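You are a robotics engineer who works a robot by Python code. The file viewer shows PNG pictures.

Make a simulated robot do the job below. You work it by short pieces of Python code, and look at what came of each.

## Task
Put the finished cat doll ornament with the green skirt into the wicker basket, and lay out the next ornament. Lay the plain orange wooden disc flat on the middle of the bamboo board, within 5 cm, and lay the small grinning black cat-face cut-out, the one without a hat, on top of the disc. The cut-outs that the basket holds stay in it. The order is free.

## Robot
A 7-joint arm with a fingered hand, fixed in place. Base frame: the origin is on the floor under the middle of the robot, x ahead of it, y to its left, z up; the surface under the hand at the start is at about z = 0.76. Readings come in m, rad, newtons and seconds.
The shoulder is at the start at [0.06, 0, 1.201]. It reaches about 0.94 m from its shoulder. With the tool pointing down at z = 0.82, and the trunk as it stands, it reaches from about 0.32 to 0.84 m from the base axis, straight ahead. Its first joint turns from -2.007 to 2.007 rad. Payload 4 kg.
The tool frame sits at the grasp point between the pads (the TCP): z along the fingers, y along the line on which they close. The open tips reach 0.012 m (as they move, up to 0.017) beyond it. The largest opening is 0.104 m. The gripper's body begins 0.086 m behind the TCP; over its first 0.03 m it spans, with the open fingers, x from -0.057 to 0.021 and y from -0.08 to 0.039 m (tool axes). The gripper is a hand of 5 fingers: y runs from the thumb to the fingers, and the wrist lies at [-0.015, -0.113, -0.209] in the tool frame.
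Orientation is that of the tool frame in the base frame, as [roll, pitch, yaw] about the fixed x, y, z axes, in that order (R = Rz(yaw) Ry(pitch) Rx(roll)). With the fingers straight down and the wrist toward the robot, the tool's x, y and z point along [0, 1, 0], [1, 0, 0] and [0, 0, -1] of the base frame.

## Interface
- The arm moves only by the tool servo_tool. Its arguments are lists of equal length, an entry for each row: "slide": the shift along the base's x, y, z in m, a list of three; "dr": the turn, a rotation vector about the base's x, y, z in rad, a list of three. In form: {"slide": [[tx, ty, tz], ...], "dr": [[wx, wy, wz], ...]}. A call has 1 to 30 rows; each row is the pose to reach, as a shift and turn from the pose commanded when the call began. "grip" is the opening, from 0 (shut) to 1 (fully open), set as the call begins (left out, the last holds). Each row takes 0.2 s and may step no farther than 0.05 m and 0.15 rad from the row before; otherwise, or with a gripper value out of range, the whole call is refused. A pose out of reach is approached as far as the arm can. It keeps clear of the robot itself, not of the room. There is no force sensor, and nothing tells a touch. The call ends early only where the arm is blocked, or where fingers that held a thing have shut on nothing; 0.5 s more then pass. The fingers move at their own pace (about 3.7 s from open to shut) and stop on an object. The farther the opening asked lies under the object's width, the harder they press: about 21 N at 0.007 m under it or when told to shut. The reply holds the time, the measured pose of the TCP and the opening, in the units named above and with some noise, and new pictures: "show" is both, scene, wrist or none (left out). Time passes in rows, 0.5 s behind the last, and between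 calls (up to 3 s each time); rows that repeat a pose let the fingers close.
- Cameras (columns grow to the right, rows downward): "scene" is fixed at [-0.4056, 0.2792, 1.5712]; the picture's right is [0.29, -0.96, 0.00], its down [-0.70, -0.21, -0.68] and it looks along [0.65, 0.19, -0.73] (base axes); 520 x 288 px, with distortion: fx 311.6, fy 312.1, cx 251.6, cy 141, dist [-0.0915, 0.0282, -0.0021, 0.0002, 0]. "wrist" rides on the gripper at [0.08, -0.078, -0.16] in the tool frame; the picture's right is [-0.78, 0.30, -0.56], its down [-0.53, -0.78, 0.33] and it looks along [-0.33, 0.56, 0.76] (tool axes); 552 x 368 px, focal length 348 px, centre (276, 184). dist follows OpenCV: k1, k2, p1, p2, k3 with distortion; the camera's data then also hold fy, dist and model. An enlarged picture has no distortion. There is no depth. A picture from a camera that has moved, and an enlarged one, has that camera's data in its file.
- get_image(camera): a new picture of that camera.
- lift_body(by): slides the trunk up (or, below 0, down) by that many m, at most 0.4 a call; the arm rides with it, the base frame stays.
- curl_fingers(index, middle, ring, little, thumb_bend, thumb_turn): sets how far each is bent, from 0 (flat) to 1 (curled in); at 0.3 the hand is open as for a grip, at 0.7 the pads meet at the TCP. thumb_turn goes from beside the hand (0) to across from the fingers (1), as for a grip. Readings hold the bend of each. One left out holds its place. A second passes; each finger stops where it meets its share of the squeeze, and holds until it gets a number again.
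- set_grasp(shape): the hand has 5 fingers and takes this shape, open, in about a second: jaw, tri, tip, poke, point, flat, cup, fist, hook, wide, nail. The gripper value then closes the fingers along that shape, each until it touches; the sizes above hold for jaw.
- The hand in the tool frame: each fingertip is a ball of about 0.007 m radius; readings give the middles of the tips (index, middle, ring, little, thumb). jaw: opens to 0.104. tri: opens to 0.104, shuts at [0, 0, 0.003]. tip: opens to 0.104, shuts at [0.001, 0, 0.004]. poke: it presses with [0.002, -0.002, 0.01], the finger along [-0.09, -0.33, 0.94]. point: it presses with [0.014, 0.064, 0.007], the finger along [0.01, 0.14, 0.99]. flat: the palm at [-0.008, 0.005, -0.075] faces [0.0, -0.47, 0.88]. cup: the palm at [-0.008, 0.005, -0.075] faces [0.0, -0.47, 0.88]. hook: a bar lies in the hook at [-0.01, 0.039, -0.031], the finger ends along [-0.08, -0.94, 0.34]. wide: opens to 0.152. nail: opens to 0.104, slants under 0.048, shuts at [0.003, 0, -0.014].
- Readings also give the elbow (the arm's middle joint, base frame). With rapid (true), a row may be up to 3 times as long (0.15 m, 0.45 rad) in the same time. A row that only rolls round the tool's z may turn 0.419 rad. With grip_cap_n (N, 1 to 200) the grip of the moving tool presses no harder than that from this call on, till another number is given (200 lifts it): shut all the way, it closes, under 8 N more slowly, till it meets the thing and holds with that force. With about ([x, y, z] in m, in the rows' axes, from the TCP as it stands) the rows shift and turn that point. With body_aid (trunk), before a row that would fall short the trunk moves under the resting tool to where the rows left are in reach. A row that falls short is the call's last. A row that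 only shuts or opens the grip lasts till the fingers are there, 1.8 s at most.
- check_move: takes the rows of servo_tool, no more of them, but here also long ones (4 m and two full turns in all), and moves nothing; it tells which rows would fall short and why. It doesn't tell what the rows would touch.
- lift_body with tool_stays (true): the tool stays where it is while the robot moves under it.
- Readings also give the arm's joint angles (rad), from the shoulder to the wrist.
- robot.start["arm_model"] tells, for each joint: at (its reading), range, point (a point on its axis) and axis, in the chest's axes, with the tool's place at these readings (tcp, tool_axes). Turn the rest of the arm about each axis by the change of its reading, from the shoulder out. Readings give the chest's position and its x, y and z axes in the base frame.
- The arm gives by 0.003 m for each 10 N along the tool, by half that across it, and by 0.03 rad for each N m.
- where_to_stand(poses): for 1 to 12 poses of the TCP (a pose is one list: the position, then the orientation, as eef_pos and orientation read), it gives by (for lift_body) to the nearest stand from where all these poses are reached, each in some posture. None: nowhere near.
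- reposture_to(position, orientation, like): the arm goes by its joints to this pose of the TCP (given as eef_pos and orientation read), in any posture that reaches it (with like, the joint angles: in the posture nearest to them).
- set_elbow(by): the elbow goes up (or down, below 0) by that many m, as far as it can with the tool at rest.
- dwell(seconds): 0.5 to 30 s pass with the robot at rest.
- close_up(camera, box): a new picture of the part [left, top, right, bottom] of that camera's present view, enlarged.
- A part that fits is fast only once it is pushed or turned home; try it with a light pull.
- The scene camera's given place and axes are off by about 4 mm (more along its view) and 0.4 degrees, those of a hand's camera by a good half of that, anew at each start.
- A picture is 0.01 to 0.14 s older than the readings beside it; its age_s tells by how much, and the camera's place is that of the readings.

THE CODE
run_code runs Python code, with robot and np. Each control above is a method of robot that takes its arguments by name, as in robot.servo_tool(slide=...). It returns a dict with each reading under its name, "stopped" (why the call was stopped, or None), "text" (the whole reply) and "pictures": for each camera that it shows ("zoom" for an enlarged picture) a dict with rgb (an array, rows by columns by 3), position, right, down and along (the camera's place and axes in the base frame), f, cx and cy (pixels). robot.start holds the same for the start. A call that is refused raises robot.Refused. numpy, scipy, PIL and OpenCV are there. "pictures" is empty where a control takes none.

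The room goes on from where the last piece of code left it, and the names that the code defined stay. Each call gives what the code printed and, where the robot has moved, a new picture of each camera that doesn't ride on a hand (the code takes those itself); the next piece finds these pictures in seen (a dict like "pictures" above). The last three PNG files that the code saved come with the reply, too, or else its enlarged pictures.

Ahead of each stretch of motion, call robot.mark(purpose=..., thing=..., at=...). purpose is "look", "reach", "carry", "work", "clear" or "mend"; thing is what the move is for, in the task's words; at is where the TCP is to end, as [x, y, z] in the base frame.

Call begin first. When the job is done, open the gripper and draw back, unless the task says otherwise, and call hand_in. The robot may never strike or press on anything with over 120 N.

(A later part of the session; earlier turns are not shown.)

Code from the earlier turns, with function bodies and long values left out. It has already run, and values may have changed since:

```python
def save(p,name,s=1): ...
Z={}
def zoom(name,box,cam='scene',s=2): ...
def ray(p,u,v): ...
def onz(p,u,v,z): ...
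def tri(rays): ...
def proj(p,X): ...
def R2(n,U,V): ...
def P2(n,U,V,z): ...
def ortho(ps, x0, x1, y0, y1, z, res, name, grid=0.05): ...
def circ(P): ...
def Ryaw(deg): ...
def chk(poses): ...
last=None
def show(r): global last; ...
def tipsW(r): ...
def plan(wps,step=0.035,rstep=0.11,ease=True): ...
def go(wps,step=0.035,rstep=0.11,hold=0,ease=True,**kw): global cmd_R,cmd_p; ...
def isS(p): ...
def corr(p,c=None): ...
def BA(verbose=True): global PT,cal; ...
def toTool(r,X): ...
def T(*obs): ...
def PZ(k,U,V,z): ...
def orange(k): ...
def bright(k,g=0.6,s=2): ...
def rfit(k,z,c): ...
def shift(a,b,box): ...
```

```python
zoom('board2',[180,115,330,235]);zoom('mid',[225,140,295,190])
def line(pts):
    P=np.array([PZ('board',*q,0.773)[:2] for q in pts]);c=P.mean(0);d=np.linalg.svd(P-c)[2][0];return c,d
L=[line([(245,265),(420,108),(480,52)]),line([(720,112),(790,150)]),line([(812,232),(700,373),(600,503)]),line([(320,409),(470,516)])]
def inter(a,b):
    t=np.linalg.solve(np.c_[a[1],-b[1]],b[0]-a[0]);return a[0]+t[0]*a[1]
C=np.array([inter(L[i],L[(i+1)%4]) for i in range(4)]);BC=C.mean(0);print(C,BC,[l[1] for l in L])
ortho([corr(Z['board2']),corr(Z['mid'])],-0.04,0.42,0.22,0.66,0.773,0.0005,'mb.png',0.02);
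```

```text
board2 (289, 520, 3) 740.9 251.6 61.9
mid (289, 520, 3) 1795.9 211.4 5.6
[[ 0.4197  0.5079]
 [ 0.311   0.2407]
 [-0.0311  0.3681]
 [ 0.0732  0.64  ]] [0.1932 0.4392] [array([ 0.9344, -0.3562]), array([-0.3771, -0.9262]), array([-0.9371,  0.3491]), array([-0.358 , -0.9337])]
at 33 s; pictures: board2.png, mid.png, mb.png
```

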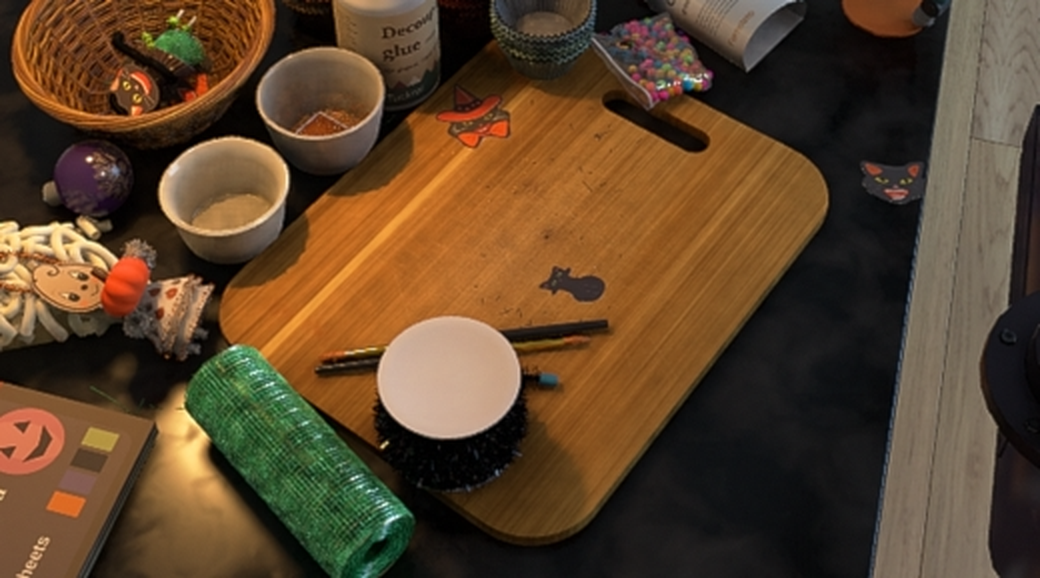

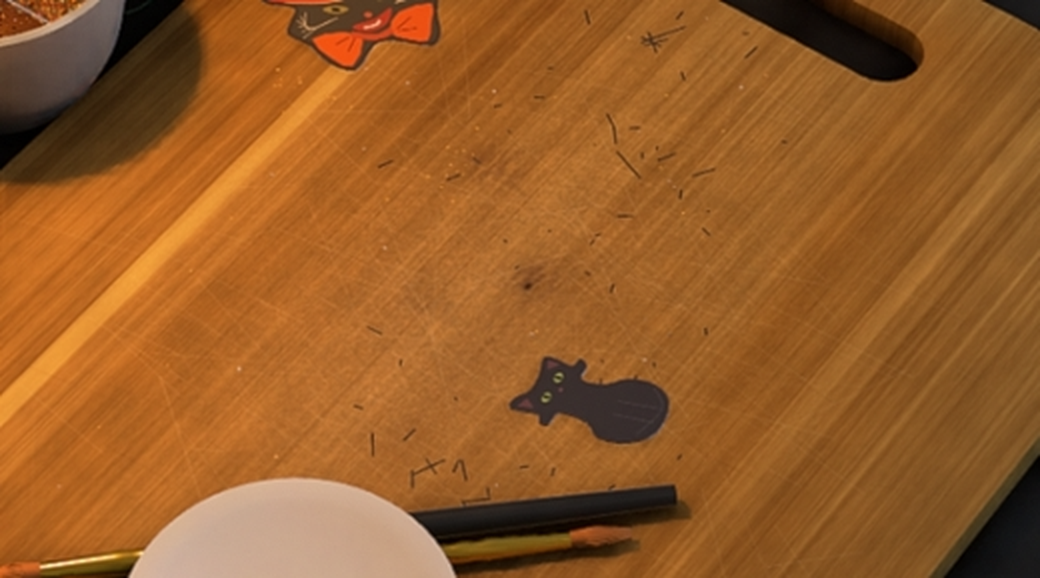

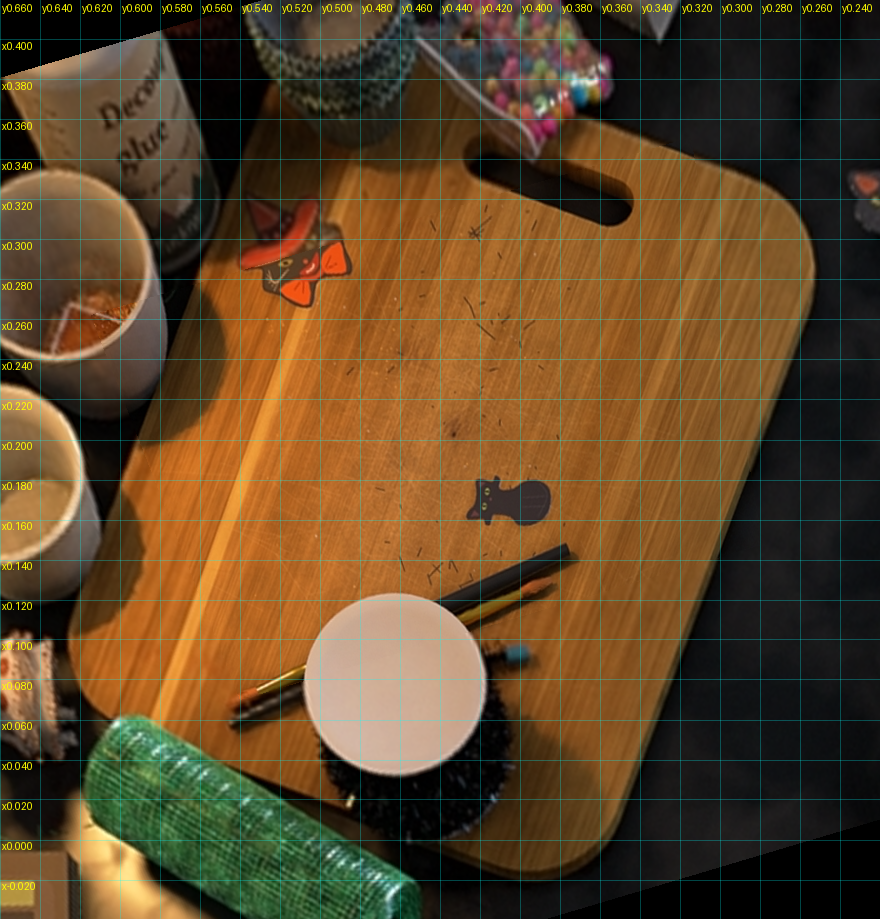

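```python
print(PT['m5'],PT['m6'],PT['k1'])
robot.mark(purpose='carry',thing='plain orange wooden disc',at=[0.207,0.455,0.784])
r=go([([0.47,0.247,0.825],Ryaw(53)),([0.37,0.31,0.84],Ryaw(38)),([0.225,0.44,0.825],Ryaw(15)),([0.2075,0.4555,0.80],Ryaw(12))],step=0.026)
r=go([([0.2075,0.4555,0.783],Ryaw(12))],step=0.007)
zoom('sp1',[225,135,285,180]);zoom('wp1',[180,150,340,330],'wrist')
```

```text
[0.2345 0.4846 0.7732] [0.235  0.4644 0.7734] [0.1752 0.4699 0.7737]
t 38.9 stopped None pos [0.2058, 0.4546, 0.8019] cmd [0.2075 0.4555 0.8   ] err mm [-1.7 -0.9  1.9] rot err [-0.0037  0.0029  0.0018] gap 0.0492
  bend [0.52, 0.5, 1.0, 1.0, 0.5, 1.0] tips [[0.009, 0.0307, 0.0035], [-0.0087, 0.0333, 0.0039], [-0.0264, -0.0052, -0.0649], [-0.0374, -0.0054, -0.0703], [-0.0002, -0.0316, 0.0032]]
t 40.1 stopped None pos [0.2057, 0.4556, 0.785] cmd [0.2075 0.4555 0.783 ] err mm [-1.8  0.1  2. ] rot err [-0.0037  0.0029  0.0018] gap 0.0492
  bend [0.52, 0.5, 1.0, 1.0, 0.5, 1.0] tips [[0.009, 0.0307, 0.0035], [-0.0087, 0.0333, 0.0039], [-0.0264, -0.0052, -0.0649], [-0.0374, -0.0054, -0.0703], [-0.0002, -0.0316, 0.0032]]
sp1 (289, 520, 3) 1995.9 237.8 38.4
wp1 (368, 552, 3) 710.4 308.7 69.5
at 40 s; pictures: scene, sp1.png, wp1.png
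```

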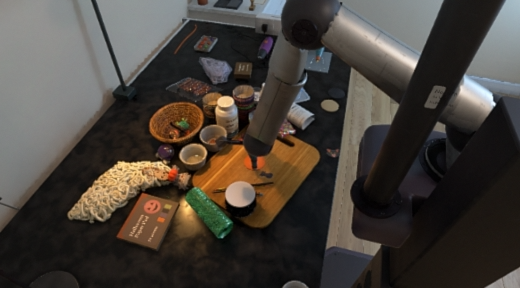

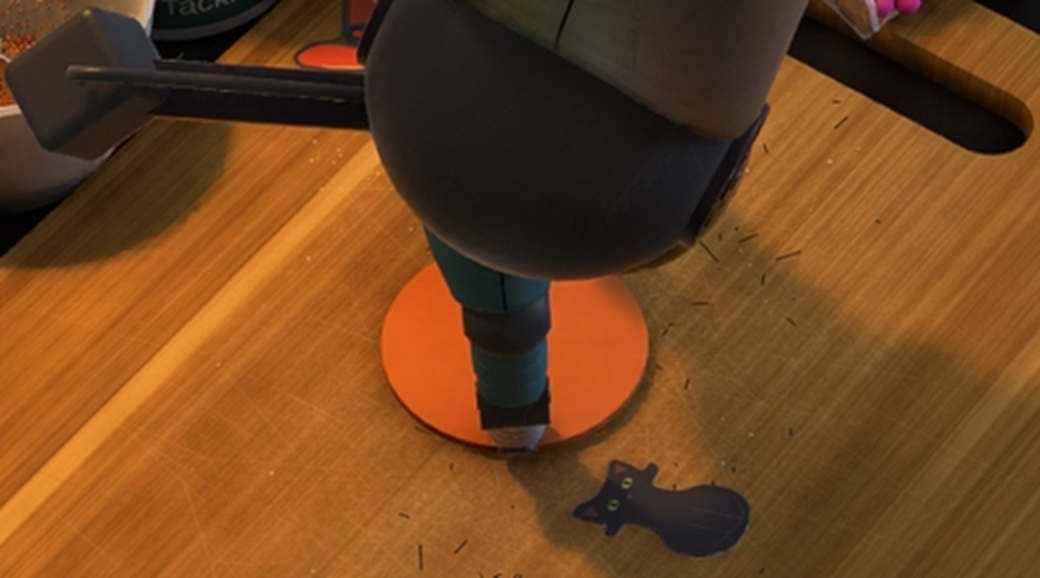

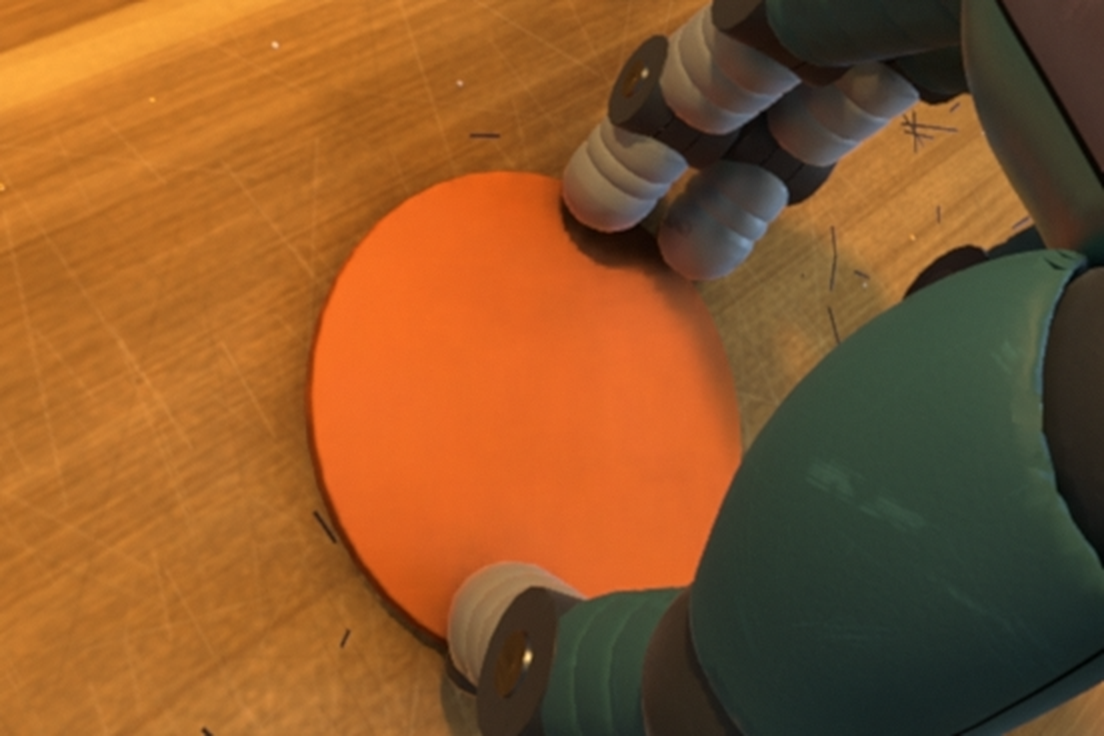

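```python
r=go([([0.2075,0.4555,0.7817],Ryaw(12))],step=0.007)
robot.mark(purpose='clear',thing='plain orange wooden disc',at=[0.22,0.43,0.84])
r=robot.servo_tool(slide=[[0,0,0]],dr=[[0,0,0]],grip=0.68);show(r)
r=go([([0.2075,0.4555,0.81],Ryaw(12)),([0.22,0.43,0.84],Ryaw(12))],step=0.018,show='wrist')
Z['w10']=r['pictures']['wrist'];save(Z['w10'],'w10.png',2)
zoom('face3',[318,143,348,162]);bright('face3')
ortho([corr(Z['face']),corr(Z['face3'])],0.29,0.39,0.16,0.28,0.7615,0.000125,'mapface.png',0.01);
```

```text
t 40.5 stopped None pos [0.2059, 0.4557, 0.7848] cmd [0.2075 0.4555 0.7817] err mm [-1.6  0.2  3.1] rot err [-0.0033  0.0009  0.0018] gap 0.0492
  bend [0.52, 0.5, 1.0, 1.0, 0.5, 1.0] tips [[0.009, 0.0307, 0.0035], [-0.0087, 0.0333, 0.0039], [-0.0264, -0.0052, -0.0649], [-0.0374, -0.0054, -0.0703], [-0.0002, -0.0316, 0.0032]]
t 41.9 stopped None pos [0.2065, 0.4549, 0.7839] cmd [0.2075 0.4555 0.7817] err mm [-1.  -0.6  2.2] rot err [-0.0039  0.0039  0.0018] gap 0.0742
  bend [0.43, 0.43, 0.95, 0.96, 0.4, 0.99] tips [[0.0094, 0.0414, 0.0039], [-0.0093, 0.042, 0.0043], [-0.0244, -0.0073, -0.0544], [-0.0365, -0.0084, -0.0619], [0.0, -0.0471, 0.003]]
t 43.7 stopped None pos [0.2176, 0.4307, 0.8416] cmd [0.22 0.43 0.84] err mm [-2.4  0.7  1.6] rot err [-0.0037  0.0029  0.0018] gap 0.0702
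  bend [0.43, 0.43, 0.95, 0.96, 0.43, 0.99] tips [[0.0094, 0.0414, 0.0039], [-0.0093, 0.042, 0.0043], [-0.0244, -0.0073, -0.0544], [-0.0365, -0.0084, -0.0619], [-0.0007, -0.0431, 0.0024]]
face3 (289, 520, 3) 4462.0 -913.6 -22.6
at 44 s; pictures: scene, w10.png, face3.png, mapface.png
```

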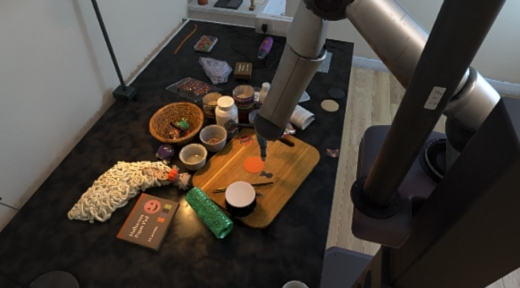

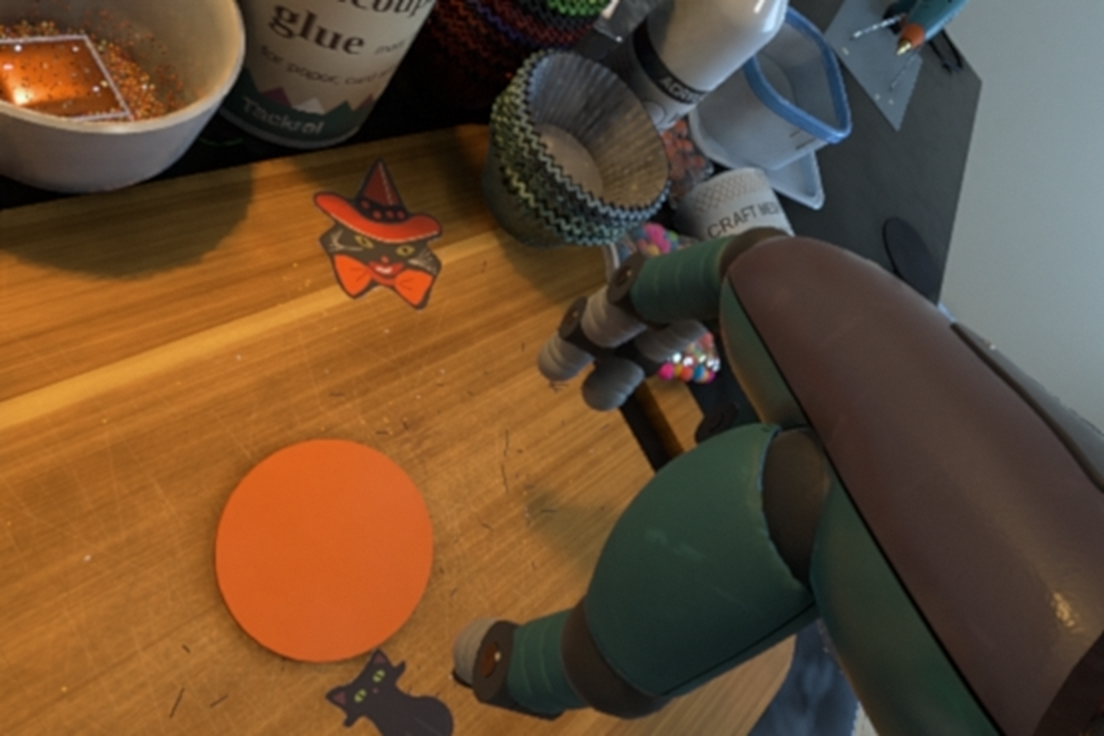

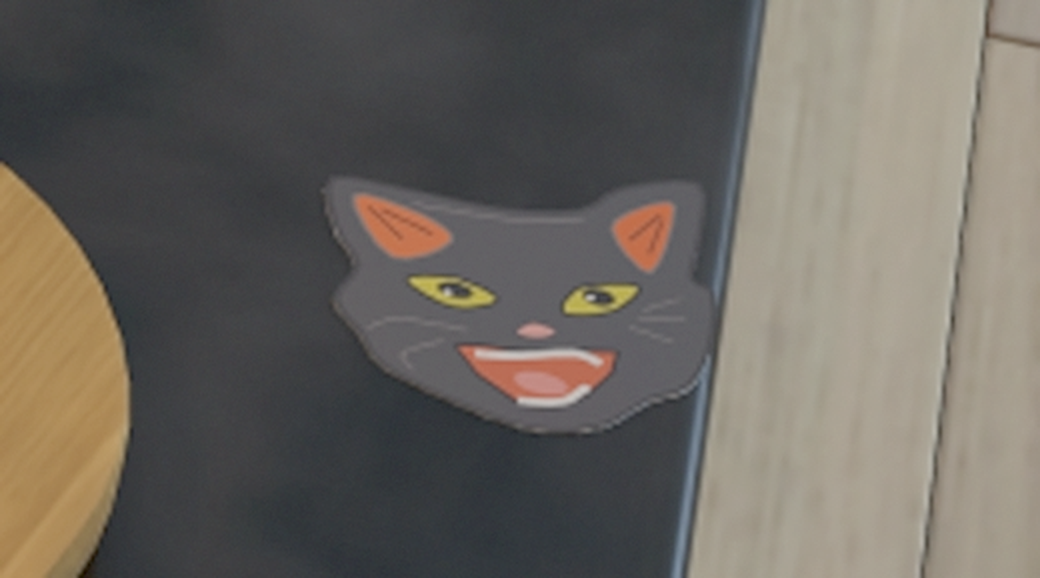

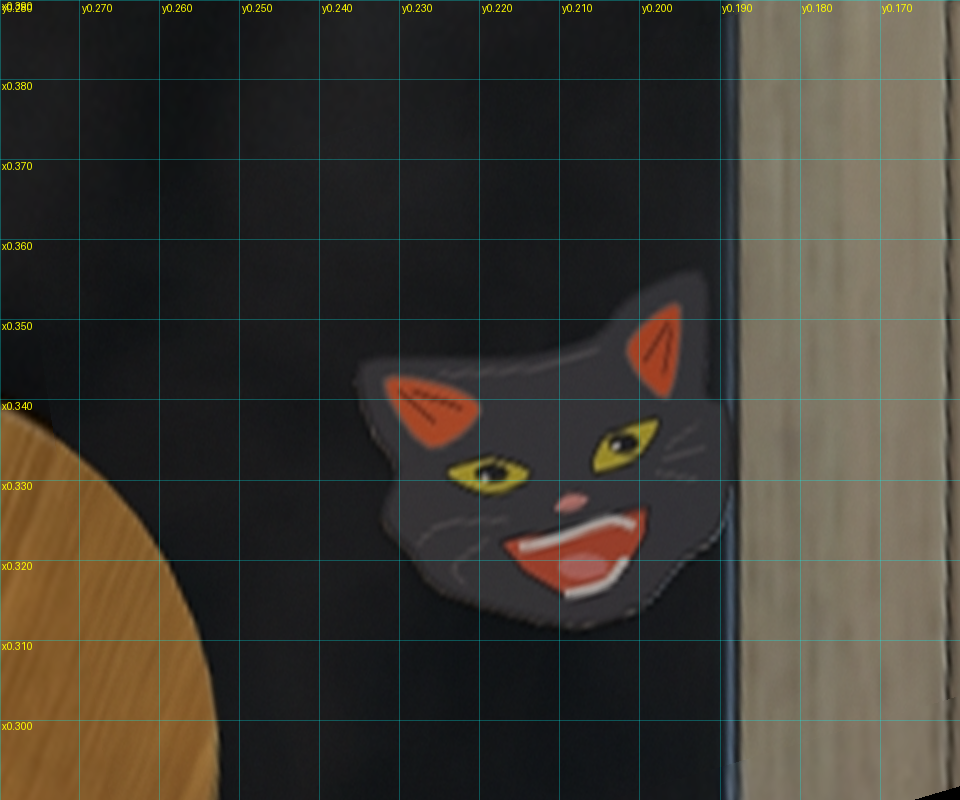

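```python
wps=[([0.29,0.29,0.835],Ryaw(11)),([0.329,0.211,0.80],Ryaw(10))]
chk(wps+[([0.329,0.211,0.755],Ryaw(10))])
robot.mark(purpose='reach',thing='small grinning black cat-face cut-out',at=[0.329,0.211,0.762])
show(robot.set_grasp(shape='nail'))
r=go(wps,step=0.028,grip=0.42,show='wrist')
Z['w11']=r['pictures']['wrist'];bright('w11')
print(r['joint angles'],r['elbow'],tipsW(r))
zoom('sf1',[308,125,358,165]);bright('sf1')
zoom('wf1',[180,170,340,330],'wrist');bright('wf1')
```

```text
every row is in reach
fingertips at the last pose, as now bent (base frame): [[0.367, 0.226, 0.752], [0.371, 0.209, 0.752], [0.325, 0.184, 0.811], [0.326, 0.173, 0.818], [0.285, 0.203, 0.753]]
t 44.6 stopped None pos [0.2177, 0.4306, 0.8416] cmd [0.22 0.43 0.84] err mm [-2.3  0.6  1.6] rot err [-0.0037  0.0029  0.0018] gap 0.0977
  bend [0.3, 0.9, 0.95, 0.96, 0.35, 0.98] tips [[0.0002, 0.0592, 0.0018], [-0.0083, -0.003, -0.0421], [-0.0244, -0.0073, -0.0544], [-0.0365, -0.0084, -0.0619], [0.0005, -0.0589, 0.0021]]
t 47.4 stopped None pos [0.3274, 0.2107, 0.8003] cmd [0.329 0.211 0.8  ] err mm [-1.6 -0.3  0.3] rot err [0.0015 0.0029 0.0017] gap 0.043
  bend [0.62, 0.93, 0.95, 0.96, 0.4, 1.0] tips [[0.0011, 0.0292, -0.0134], [-0.0084, -0.0044, -0.0468], [-0.0244, -0.0073, -0.0544], [-0.0361, -0.0073, -0.061], [0.0005, -0.0299, -0.0152]]
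[-0.97, 1.131, -0.115, 2.248, 0.473, -0.78, 0.339] [0.2387, 0.2623, 1.3518] [[0.356  0.2169 0.8136]
 [0.3247 0.2016 0.8471]
 [0.3246 0.1853 0.8547]
 [0.3267 0.1738 0.8612]
 [0.2979 0.2059 0.8156]]
sf1 (289, 520, 3) 2230.9 -327.8 114.8
wf1 (368, 552, 3) 799.2 312.8 32.2
at 47 s; pictures: scene, w11.png, sf1.png, wf1.png
```

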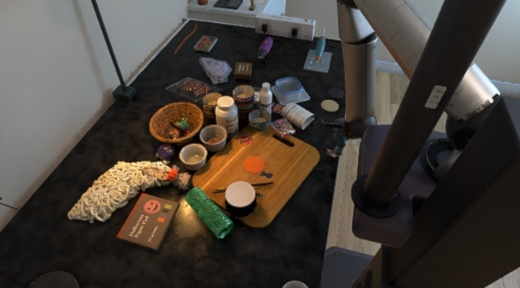

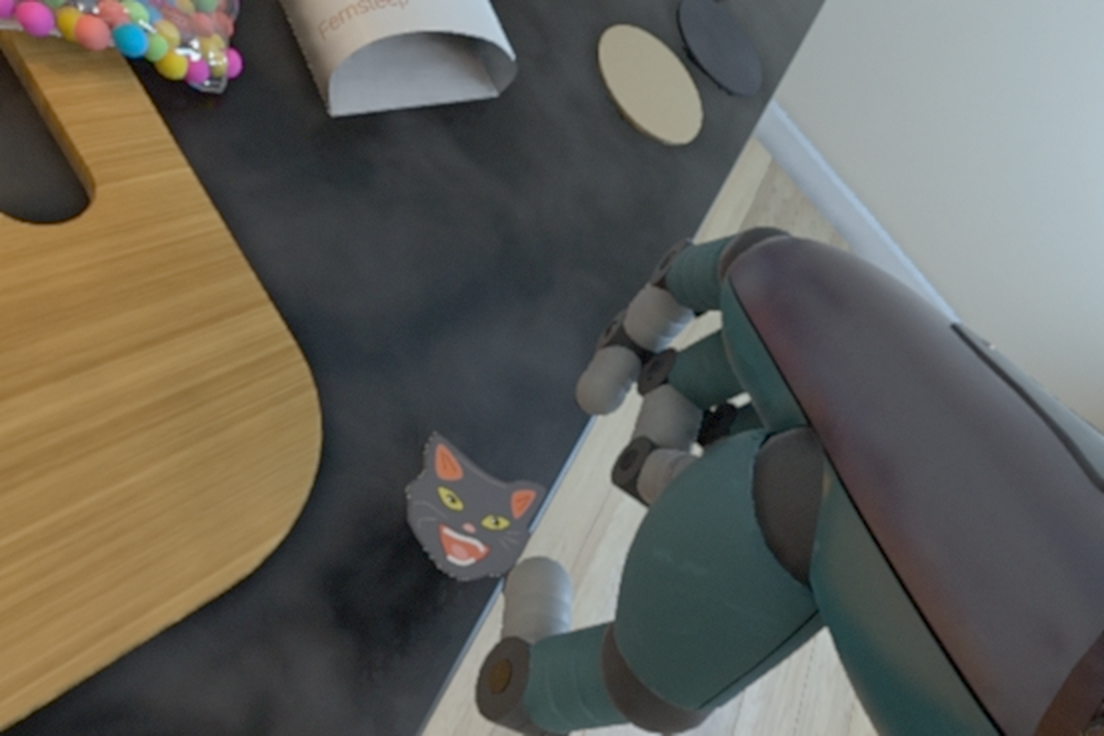

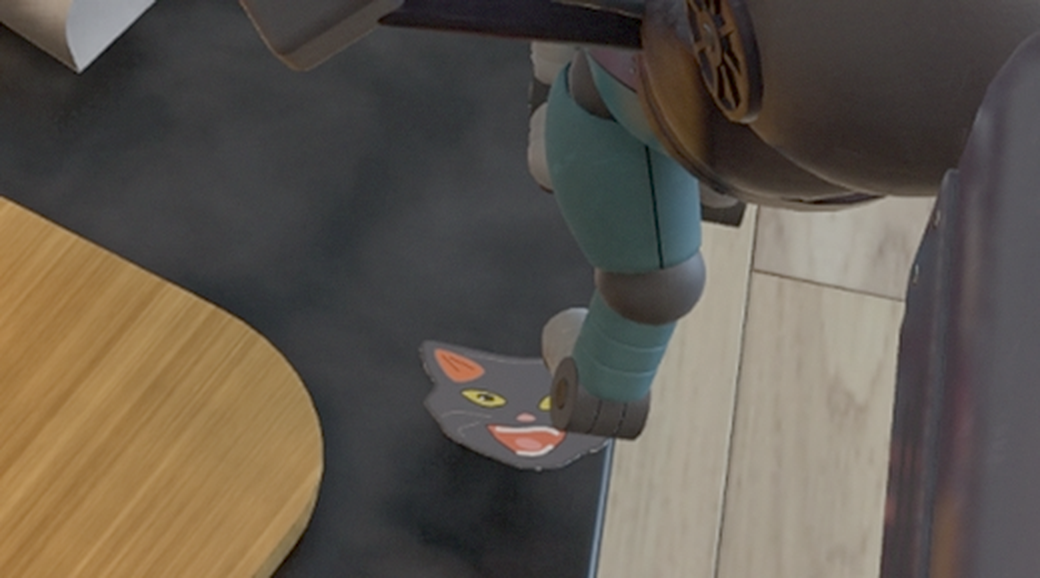

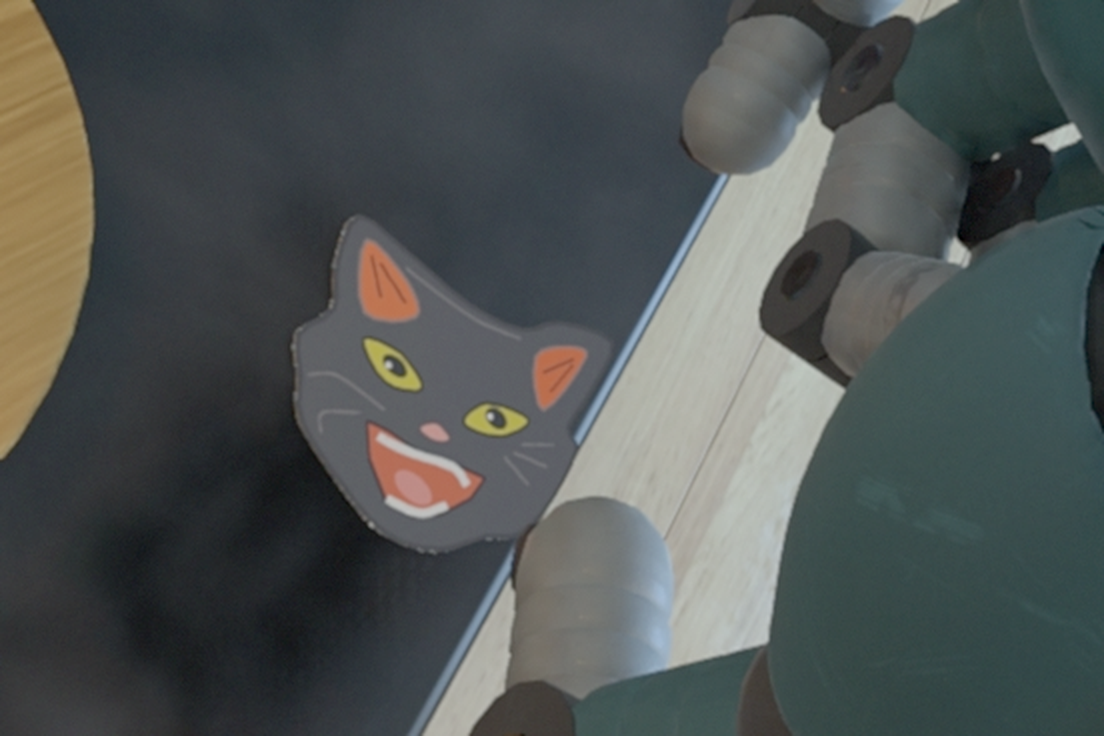

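```python
print(T(('wf1',435,432),('face3',535,331)),T(('wf1',393,364),('face3',454,291)),T(('wf1',496,419),('face3',599,298)))
zoom('wf2',[190,205,290,300],'wrist');bright('wf2')
ortho([corr(Z['wf1']),corr(Z['wf2'])],0.28,0.38,0.16,0.28,0.762,0.000125,'mapface.png',0.01);
zoom('wf3',[230,150,340,350],'wrist');bright('wf3')
print(proj(corr(Z['wf3']),tipsW(last))*2)
print('disc now',rfit('w10',0.7765,np.array([(216,555),(232,490),(275,450),(330,439),(390,460),(425,500),(433,545),(415,605),(370,650),(315,661),(260,643),(228,605)])))
```

```text
(array([0.3237, 0.2096, 0.7645]), [np.float64(0.0007808987902414048), np.float64(0.0007808987902414137)]) (array([0.3274, 0.2196, 0.7644]), [np.float64(0.0008569371492915648), np.float64(0.0008569371492915097)]) (array([0.3311, 0.203 , 0.7643]), [np.float64(0.0008659017176226337), np.float64(0.0008659017176226279)])
wf2 (368, 552, 3) 1346.1 415.5 -81.3
wf3 (368, 552, 3) 639.4 259.4 62.6
[[592.1513 171.4155]
 [742.8796 351.013 ]
 [877.8086 424.2136]
 [987.9293 461.3286]
 [478.5346 541.9204]]
disc now (array([0.1944, 0.454 , 0.034 ]), np.float64(0.00020878967623172082))
at 47 s; pictures: wf2.png, mapface.png, wf3.png
```

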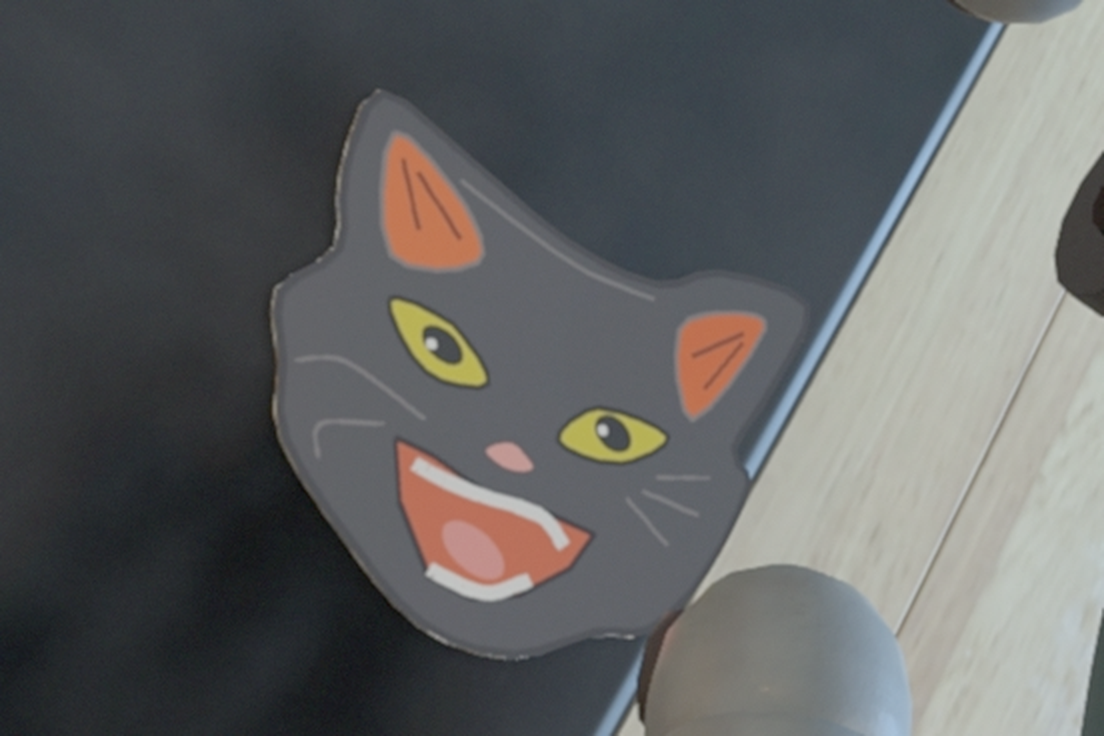

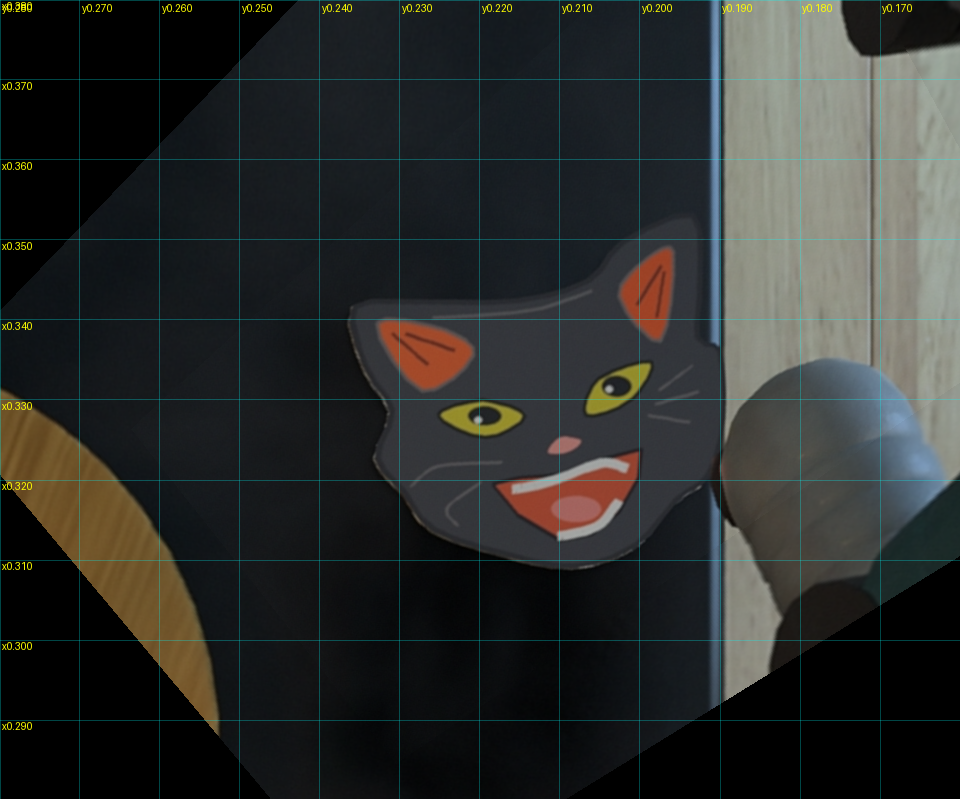

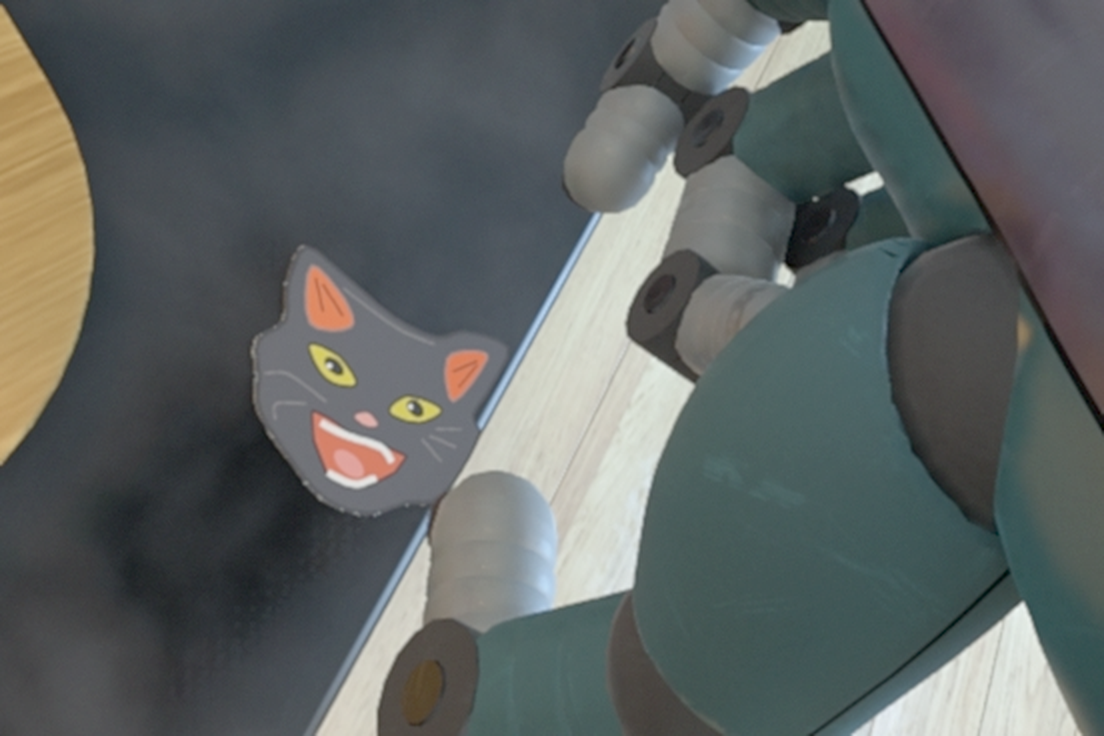

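```python
robot.mark(purpose='reach',thing='small grinning black cat-face cut-out',at=[0.329,0.2105,0.755])
r=go([([0.329,0.2105,0.7565],Ryaw(10))],step=0.011)
print(tipsW(r))
zoom('sf2',[308,130,358,170]);bright('sf2')
zoom('wf4',[210,160,340,330],'wrist');bright('wf4')
ortho([corr(Z['wf4'])],0.28,0.38,0.16,0.28,0.762,0.000125,'mapface.png',0.01);
```

```text
t 49.4 stopped None pos [0.3285, 0.2094, 0.7575] cmd [0.329  0.2105 0.7565] err mm [-0.5 -1.1  1. ] rot err [-0.0005  0.0026  0.0017] gap 0.043
  bend [0.62, 0.93, 0.95, 0.96, 0.4, 1.0] tips [[0.0011, 0.0292, -0.0134], [-0.0084, -0.0044, -0.0468], [-0.0244, -0.0073, -0.0544], [-0.0361, -0.0073, -0.061], [0.0005, -0.0299, -0.0152]]
[[0.3571 0.2156 0.7708]
 [0.3258 0.2004 0.8043]
 [0.3257 0.1841 0.8119]
 [0.3278 0.1726 0.8185]
 [0.299  0.2047 0.7728]]
sf2 (289, 520, 3) 2226.0 -326.5 78.7
wf4 (368, 552, 3) 752.2 278.2 52.0
at 49 s; pictures: scene, sf2.png, wf4.png, mapface.png
```

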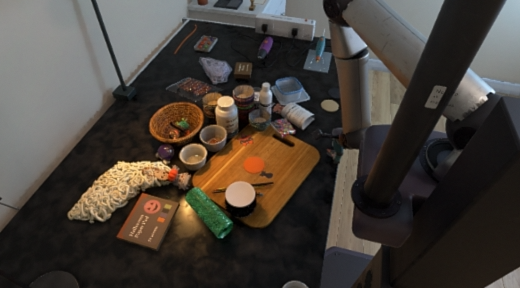

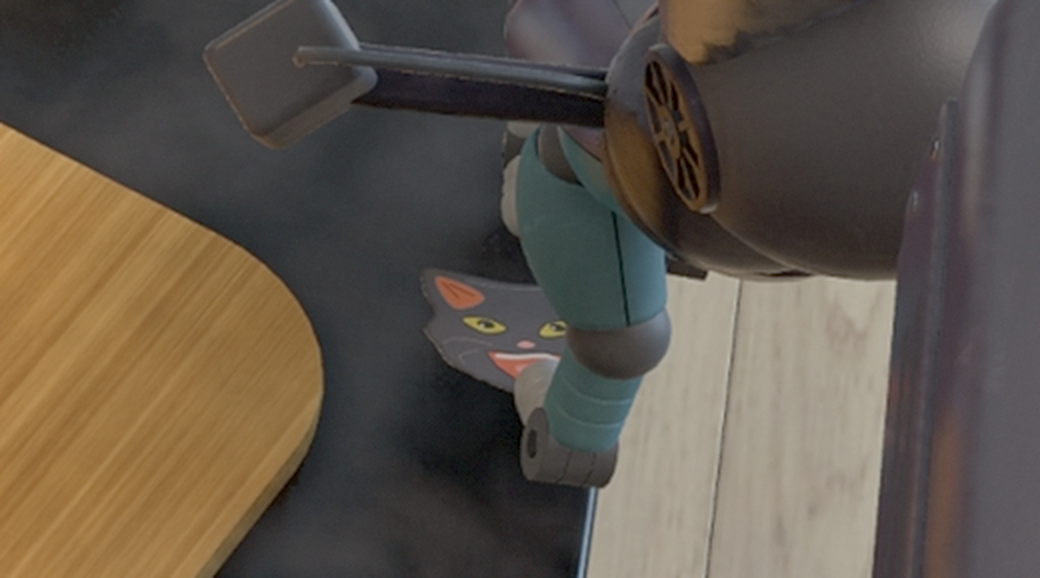

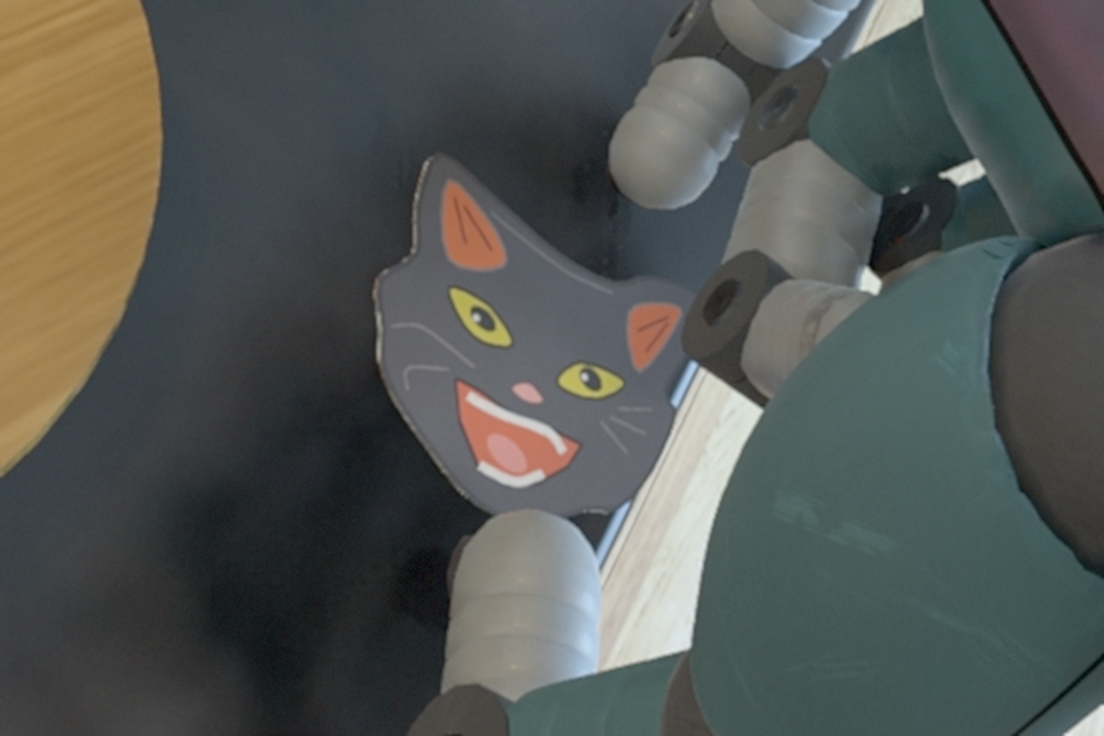

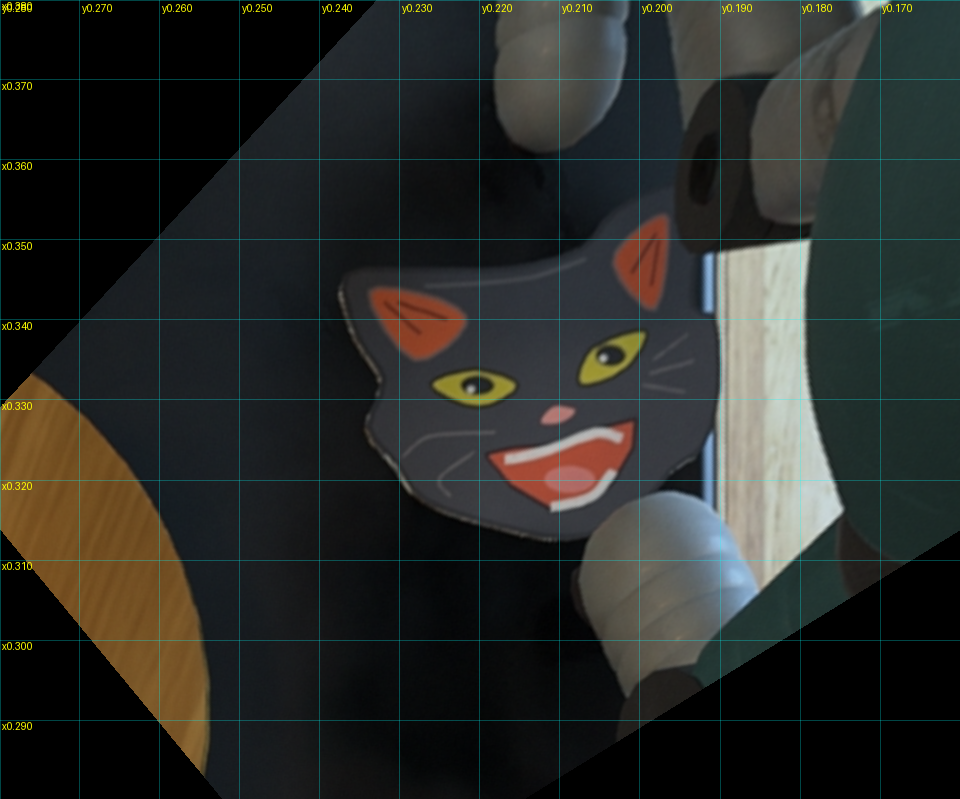

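```python
r=go([([0.3295,0.2118,0.7533],Ryaw(10))],step=0.011)
zoom('sf3',[308,130,358,170]);bright('sf3')
zoom('wf5',[210,160,340,330],'wrist');bright('wf5')
for n,b in dict(th=(520,400,600,490),cam=(200,10,380,150)).items(): print(n,shift('sf2','sf3',b))
print('expected',np.diff(proj(Z['sf3'],[[.28,.2,.78],[.2805,.2013,.7768]]),axis=0))
for n,b in dict(idx=(610,60,740,210),th=(445,520,600,690),face=(420,180,630,490)).items(): print(n,shift('wf4','wf5',b))
print('expected',np.diff(proj(Z['wf5'],[[.328,.21,.7588],[.3275,.2087,.762]]),axis=0))
```

```text
t 49.9 stopped None pos [0.3284, 0.2128, 0.7539] cmd [0.3295 0.2118 0.7533] err mm [-1.1  1.   0.6] rot err [-0.0005  0.0026  0.0017] gap 0.043
  bend [0.62, 0.93, 0.95, 0.96, 0.4, 1.0] tips [[0.0011, 0.0292, -0.0134], [-0.0084, -0.0044, -0.0468], [-0.0244, -0.0073, -0.0544], [-0.0361, -0.0073, -0.061], [0.0005, -0.0299, -0.0152]]
sf3 (289, 520, 3) 2226.0 -326.5 78.7
wf5 (368, 552, 3) 752.2 278.2 52.0
th (-4.25, 3.0, 0.96)
cam (-4.5, 4.5, 0.98)
expected [[-4.1474  2.942 ]]
idx (0.0, 0.0, 0.99)
th (-0.25, 0.0, 0.99)
face (11.75, 3.75, 0.99)
expected [[10.1113  2.4081]]
at 50 s; pictures: scene, sf3.png, wf5.png
```

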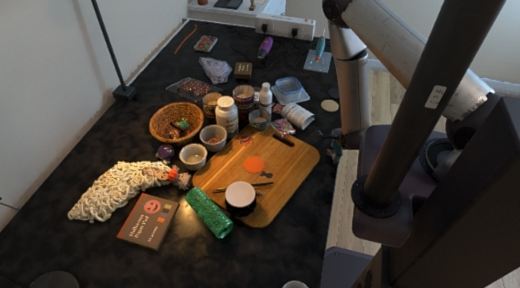

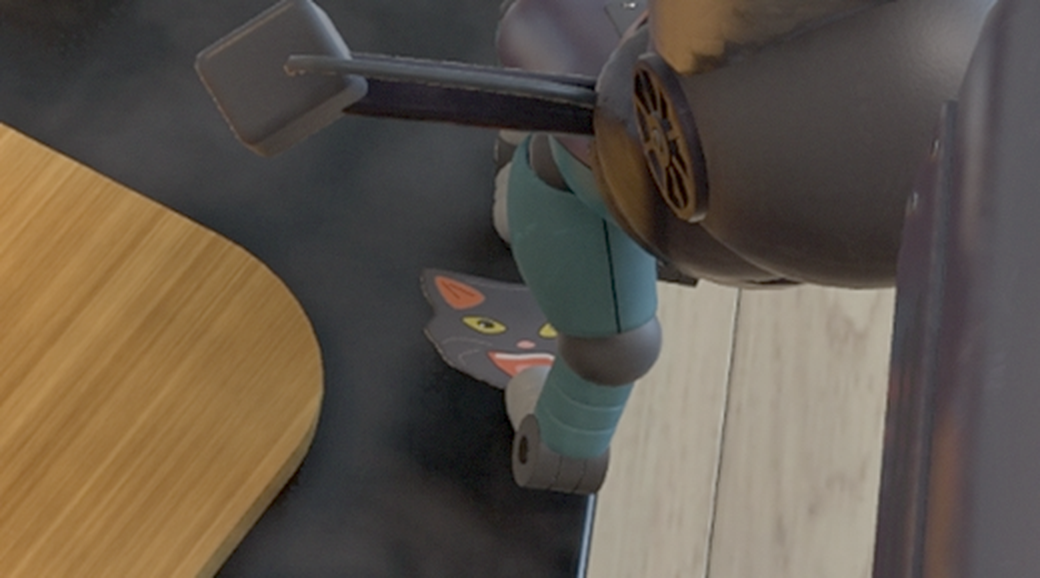

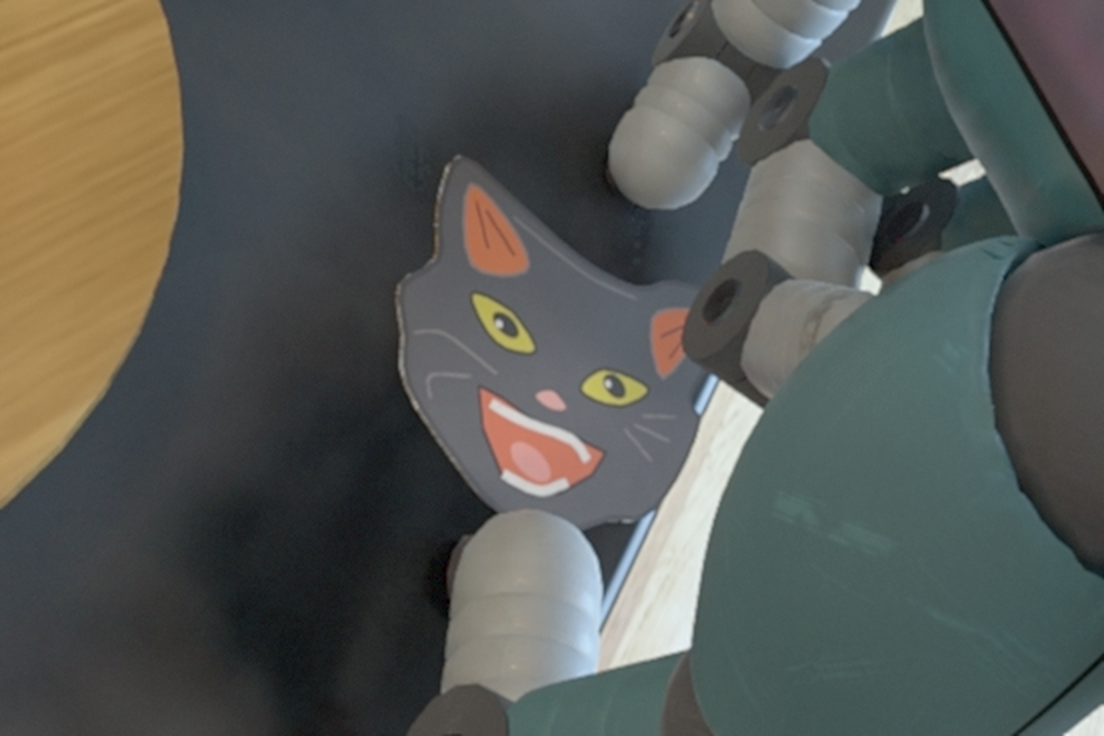

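```python
r=go([([0.3293,0.2116,0.7510],Ryaw(10))],step=0.011)
zoom('sf4',[308,130,358,170]);bright('sf4')
zoom('wf6',[210,160,340,330],'wrist');bright('wf6')
for n,b in dict(th=(510,405,600,495),cam=(190,10,370,158)).items(): print(n,shift('sf3','sf4',b))
print('expected',np.diff(proj(Z['sf3'],[[.28,.2,.78],[.2798,.1998,.7777]]),axis=0))
for n,b in dict(idx=(610,60,740,210),th=(445,520,600,690),face=(440,180,650,490)).items(): print(n,shift('wf5','wf6',b))
print('expected',np.diff(proj(Z['wf5'],[[.328,.21,.762],[.3282,.2102,.7643]]),axis=0))
```

```text
t 50.5 stopped None pos [0.3287, 0.212, 0.7533] cmd [0.3293 0.2116 0.751 ] err mm [-0.6  0.4  2.3] rot err [-0.0005  0.0026  0.0017] gap 0.0447
  bend [0.62, 0.93, 0.95, 0.96, 0.4, 1.0] tips [[0.001, 0.0294, -0.015], [-0.0084, -0.0044, -0.0468], [-0.0244, -0.0073, -0.0544], [-0.0361, -0.0073, -0.061], [0.0005, -0.0299, -0.0152]]
sf4 (289, 520, 3) 2226.0 -326.5 78.7
wf6 (368, 552, 3) 752.2 278.2 52.0
th (-0.5, 2.0, 0.99)
cam (-0.25, 2.75, 0.99)
expected [[-0.6028  3.5969]]
idx (2.75, -3.25, 0.97)
th (0.0, 0.0, 1.0)
face (2.0, -1.75, 1.0)
expected [[ 5.067  -2.9584]]
at 51 s; pictures: scene, sf4.png, wf6.png
```

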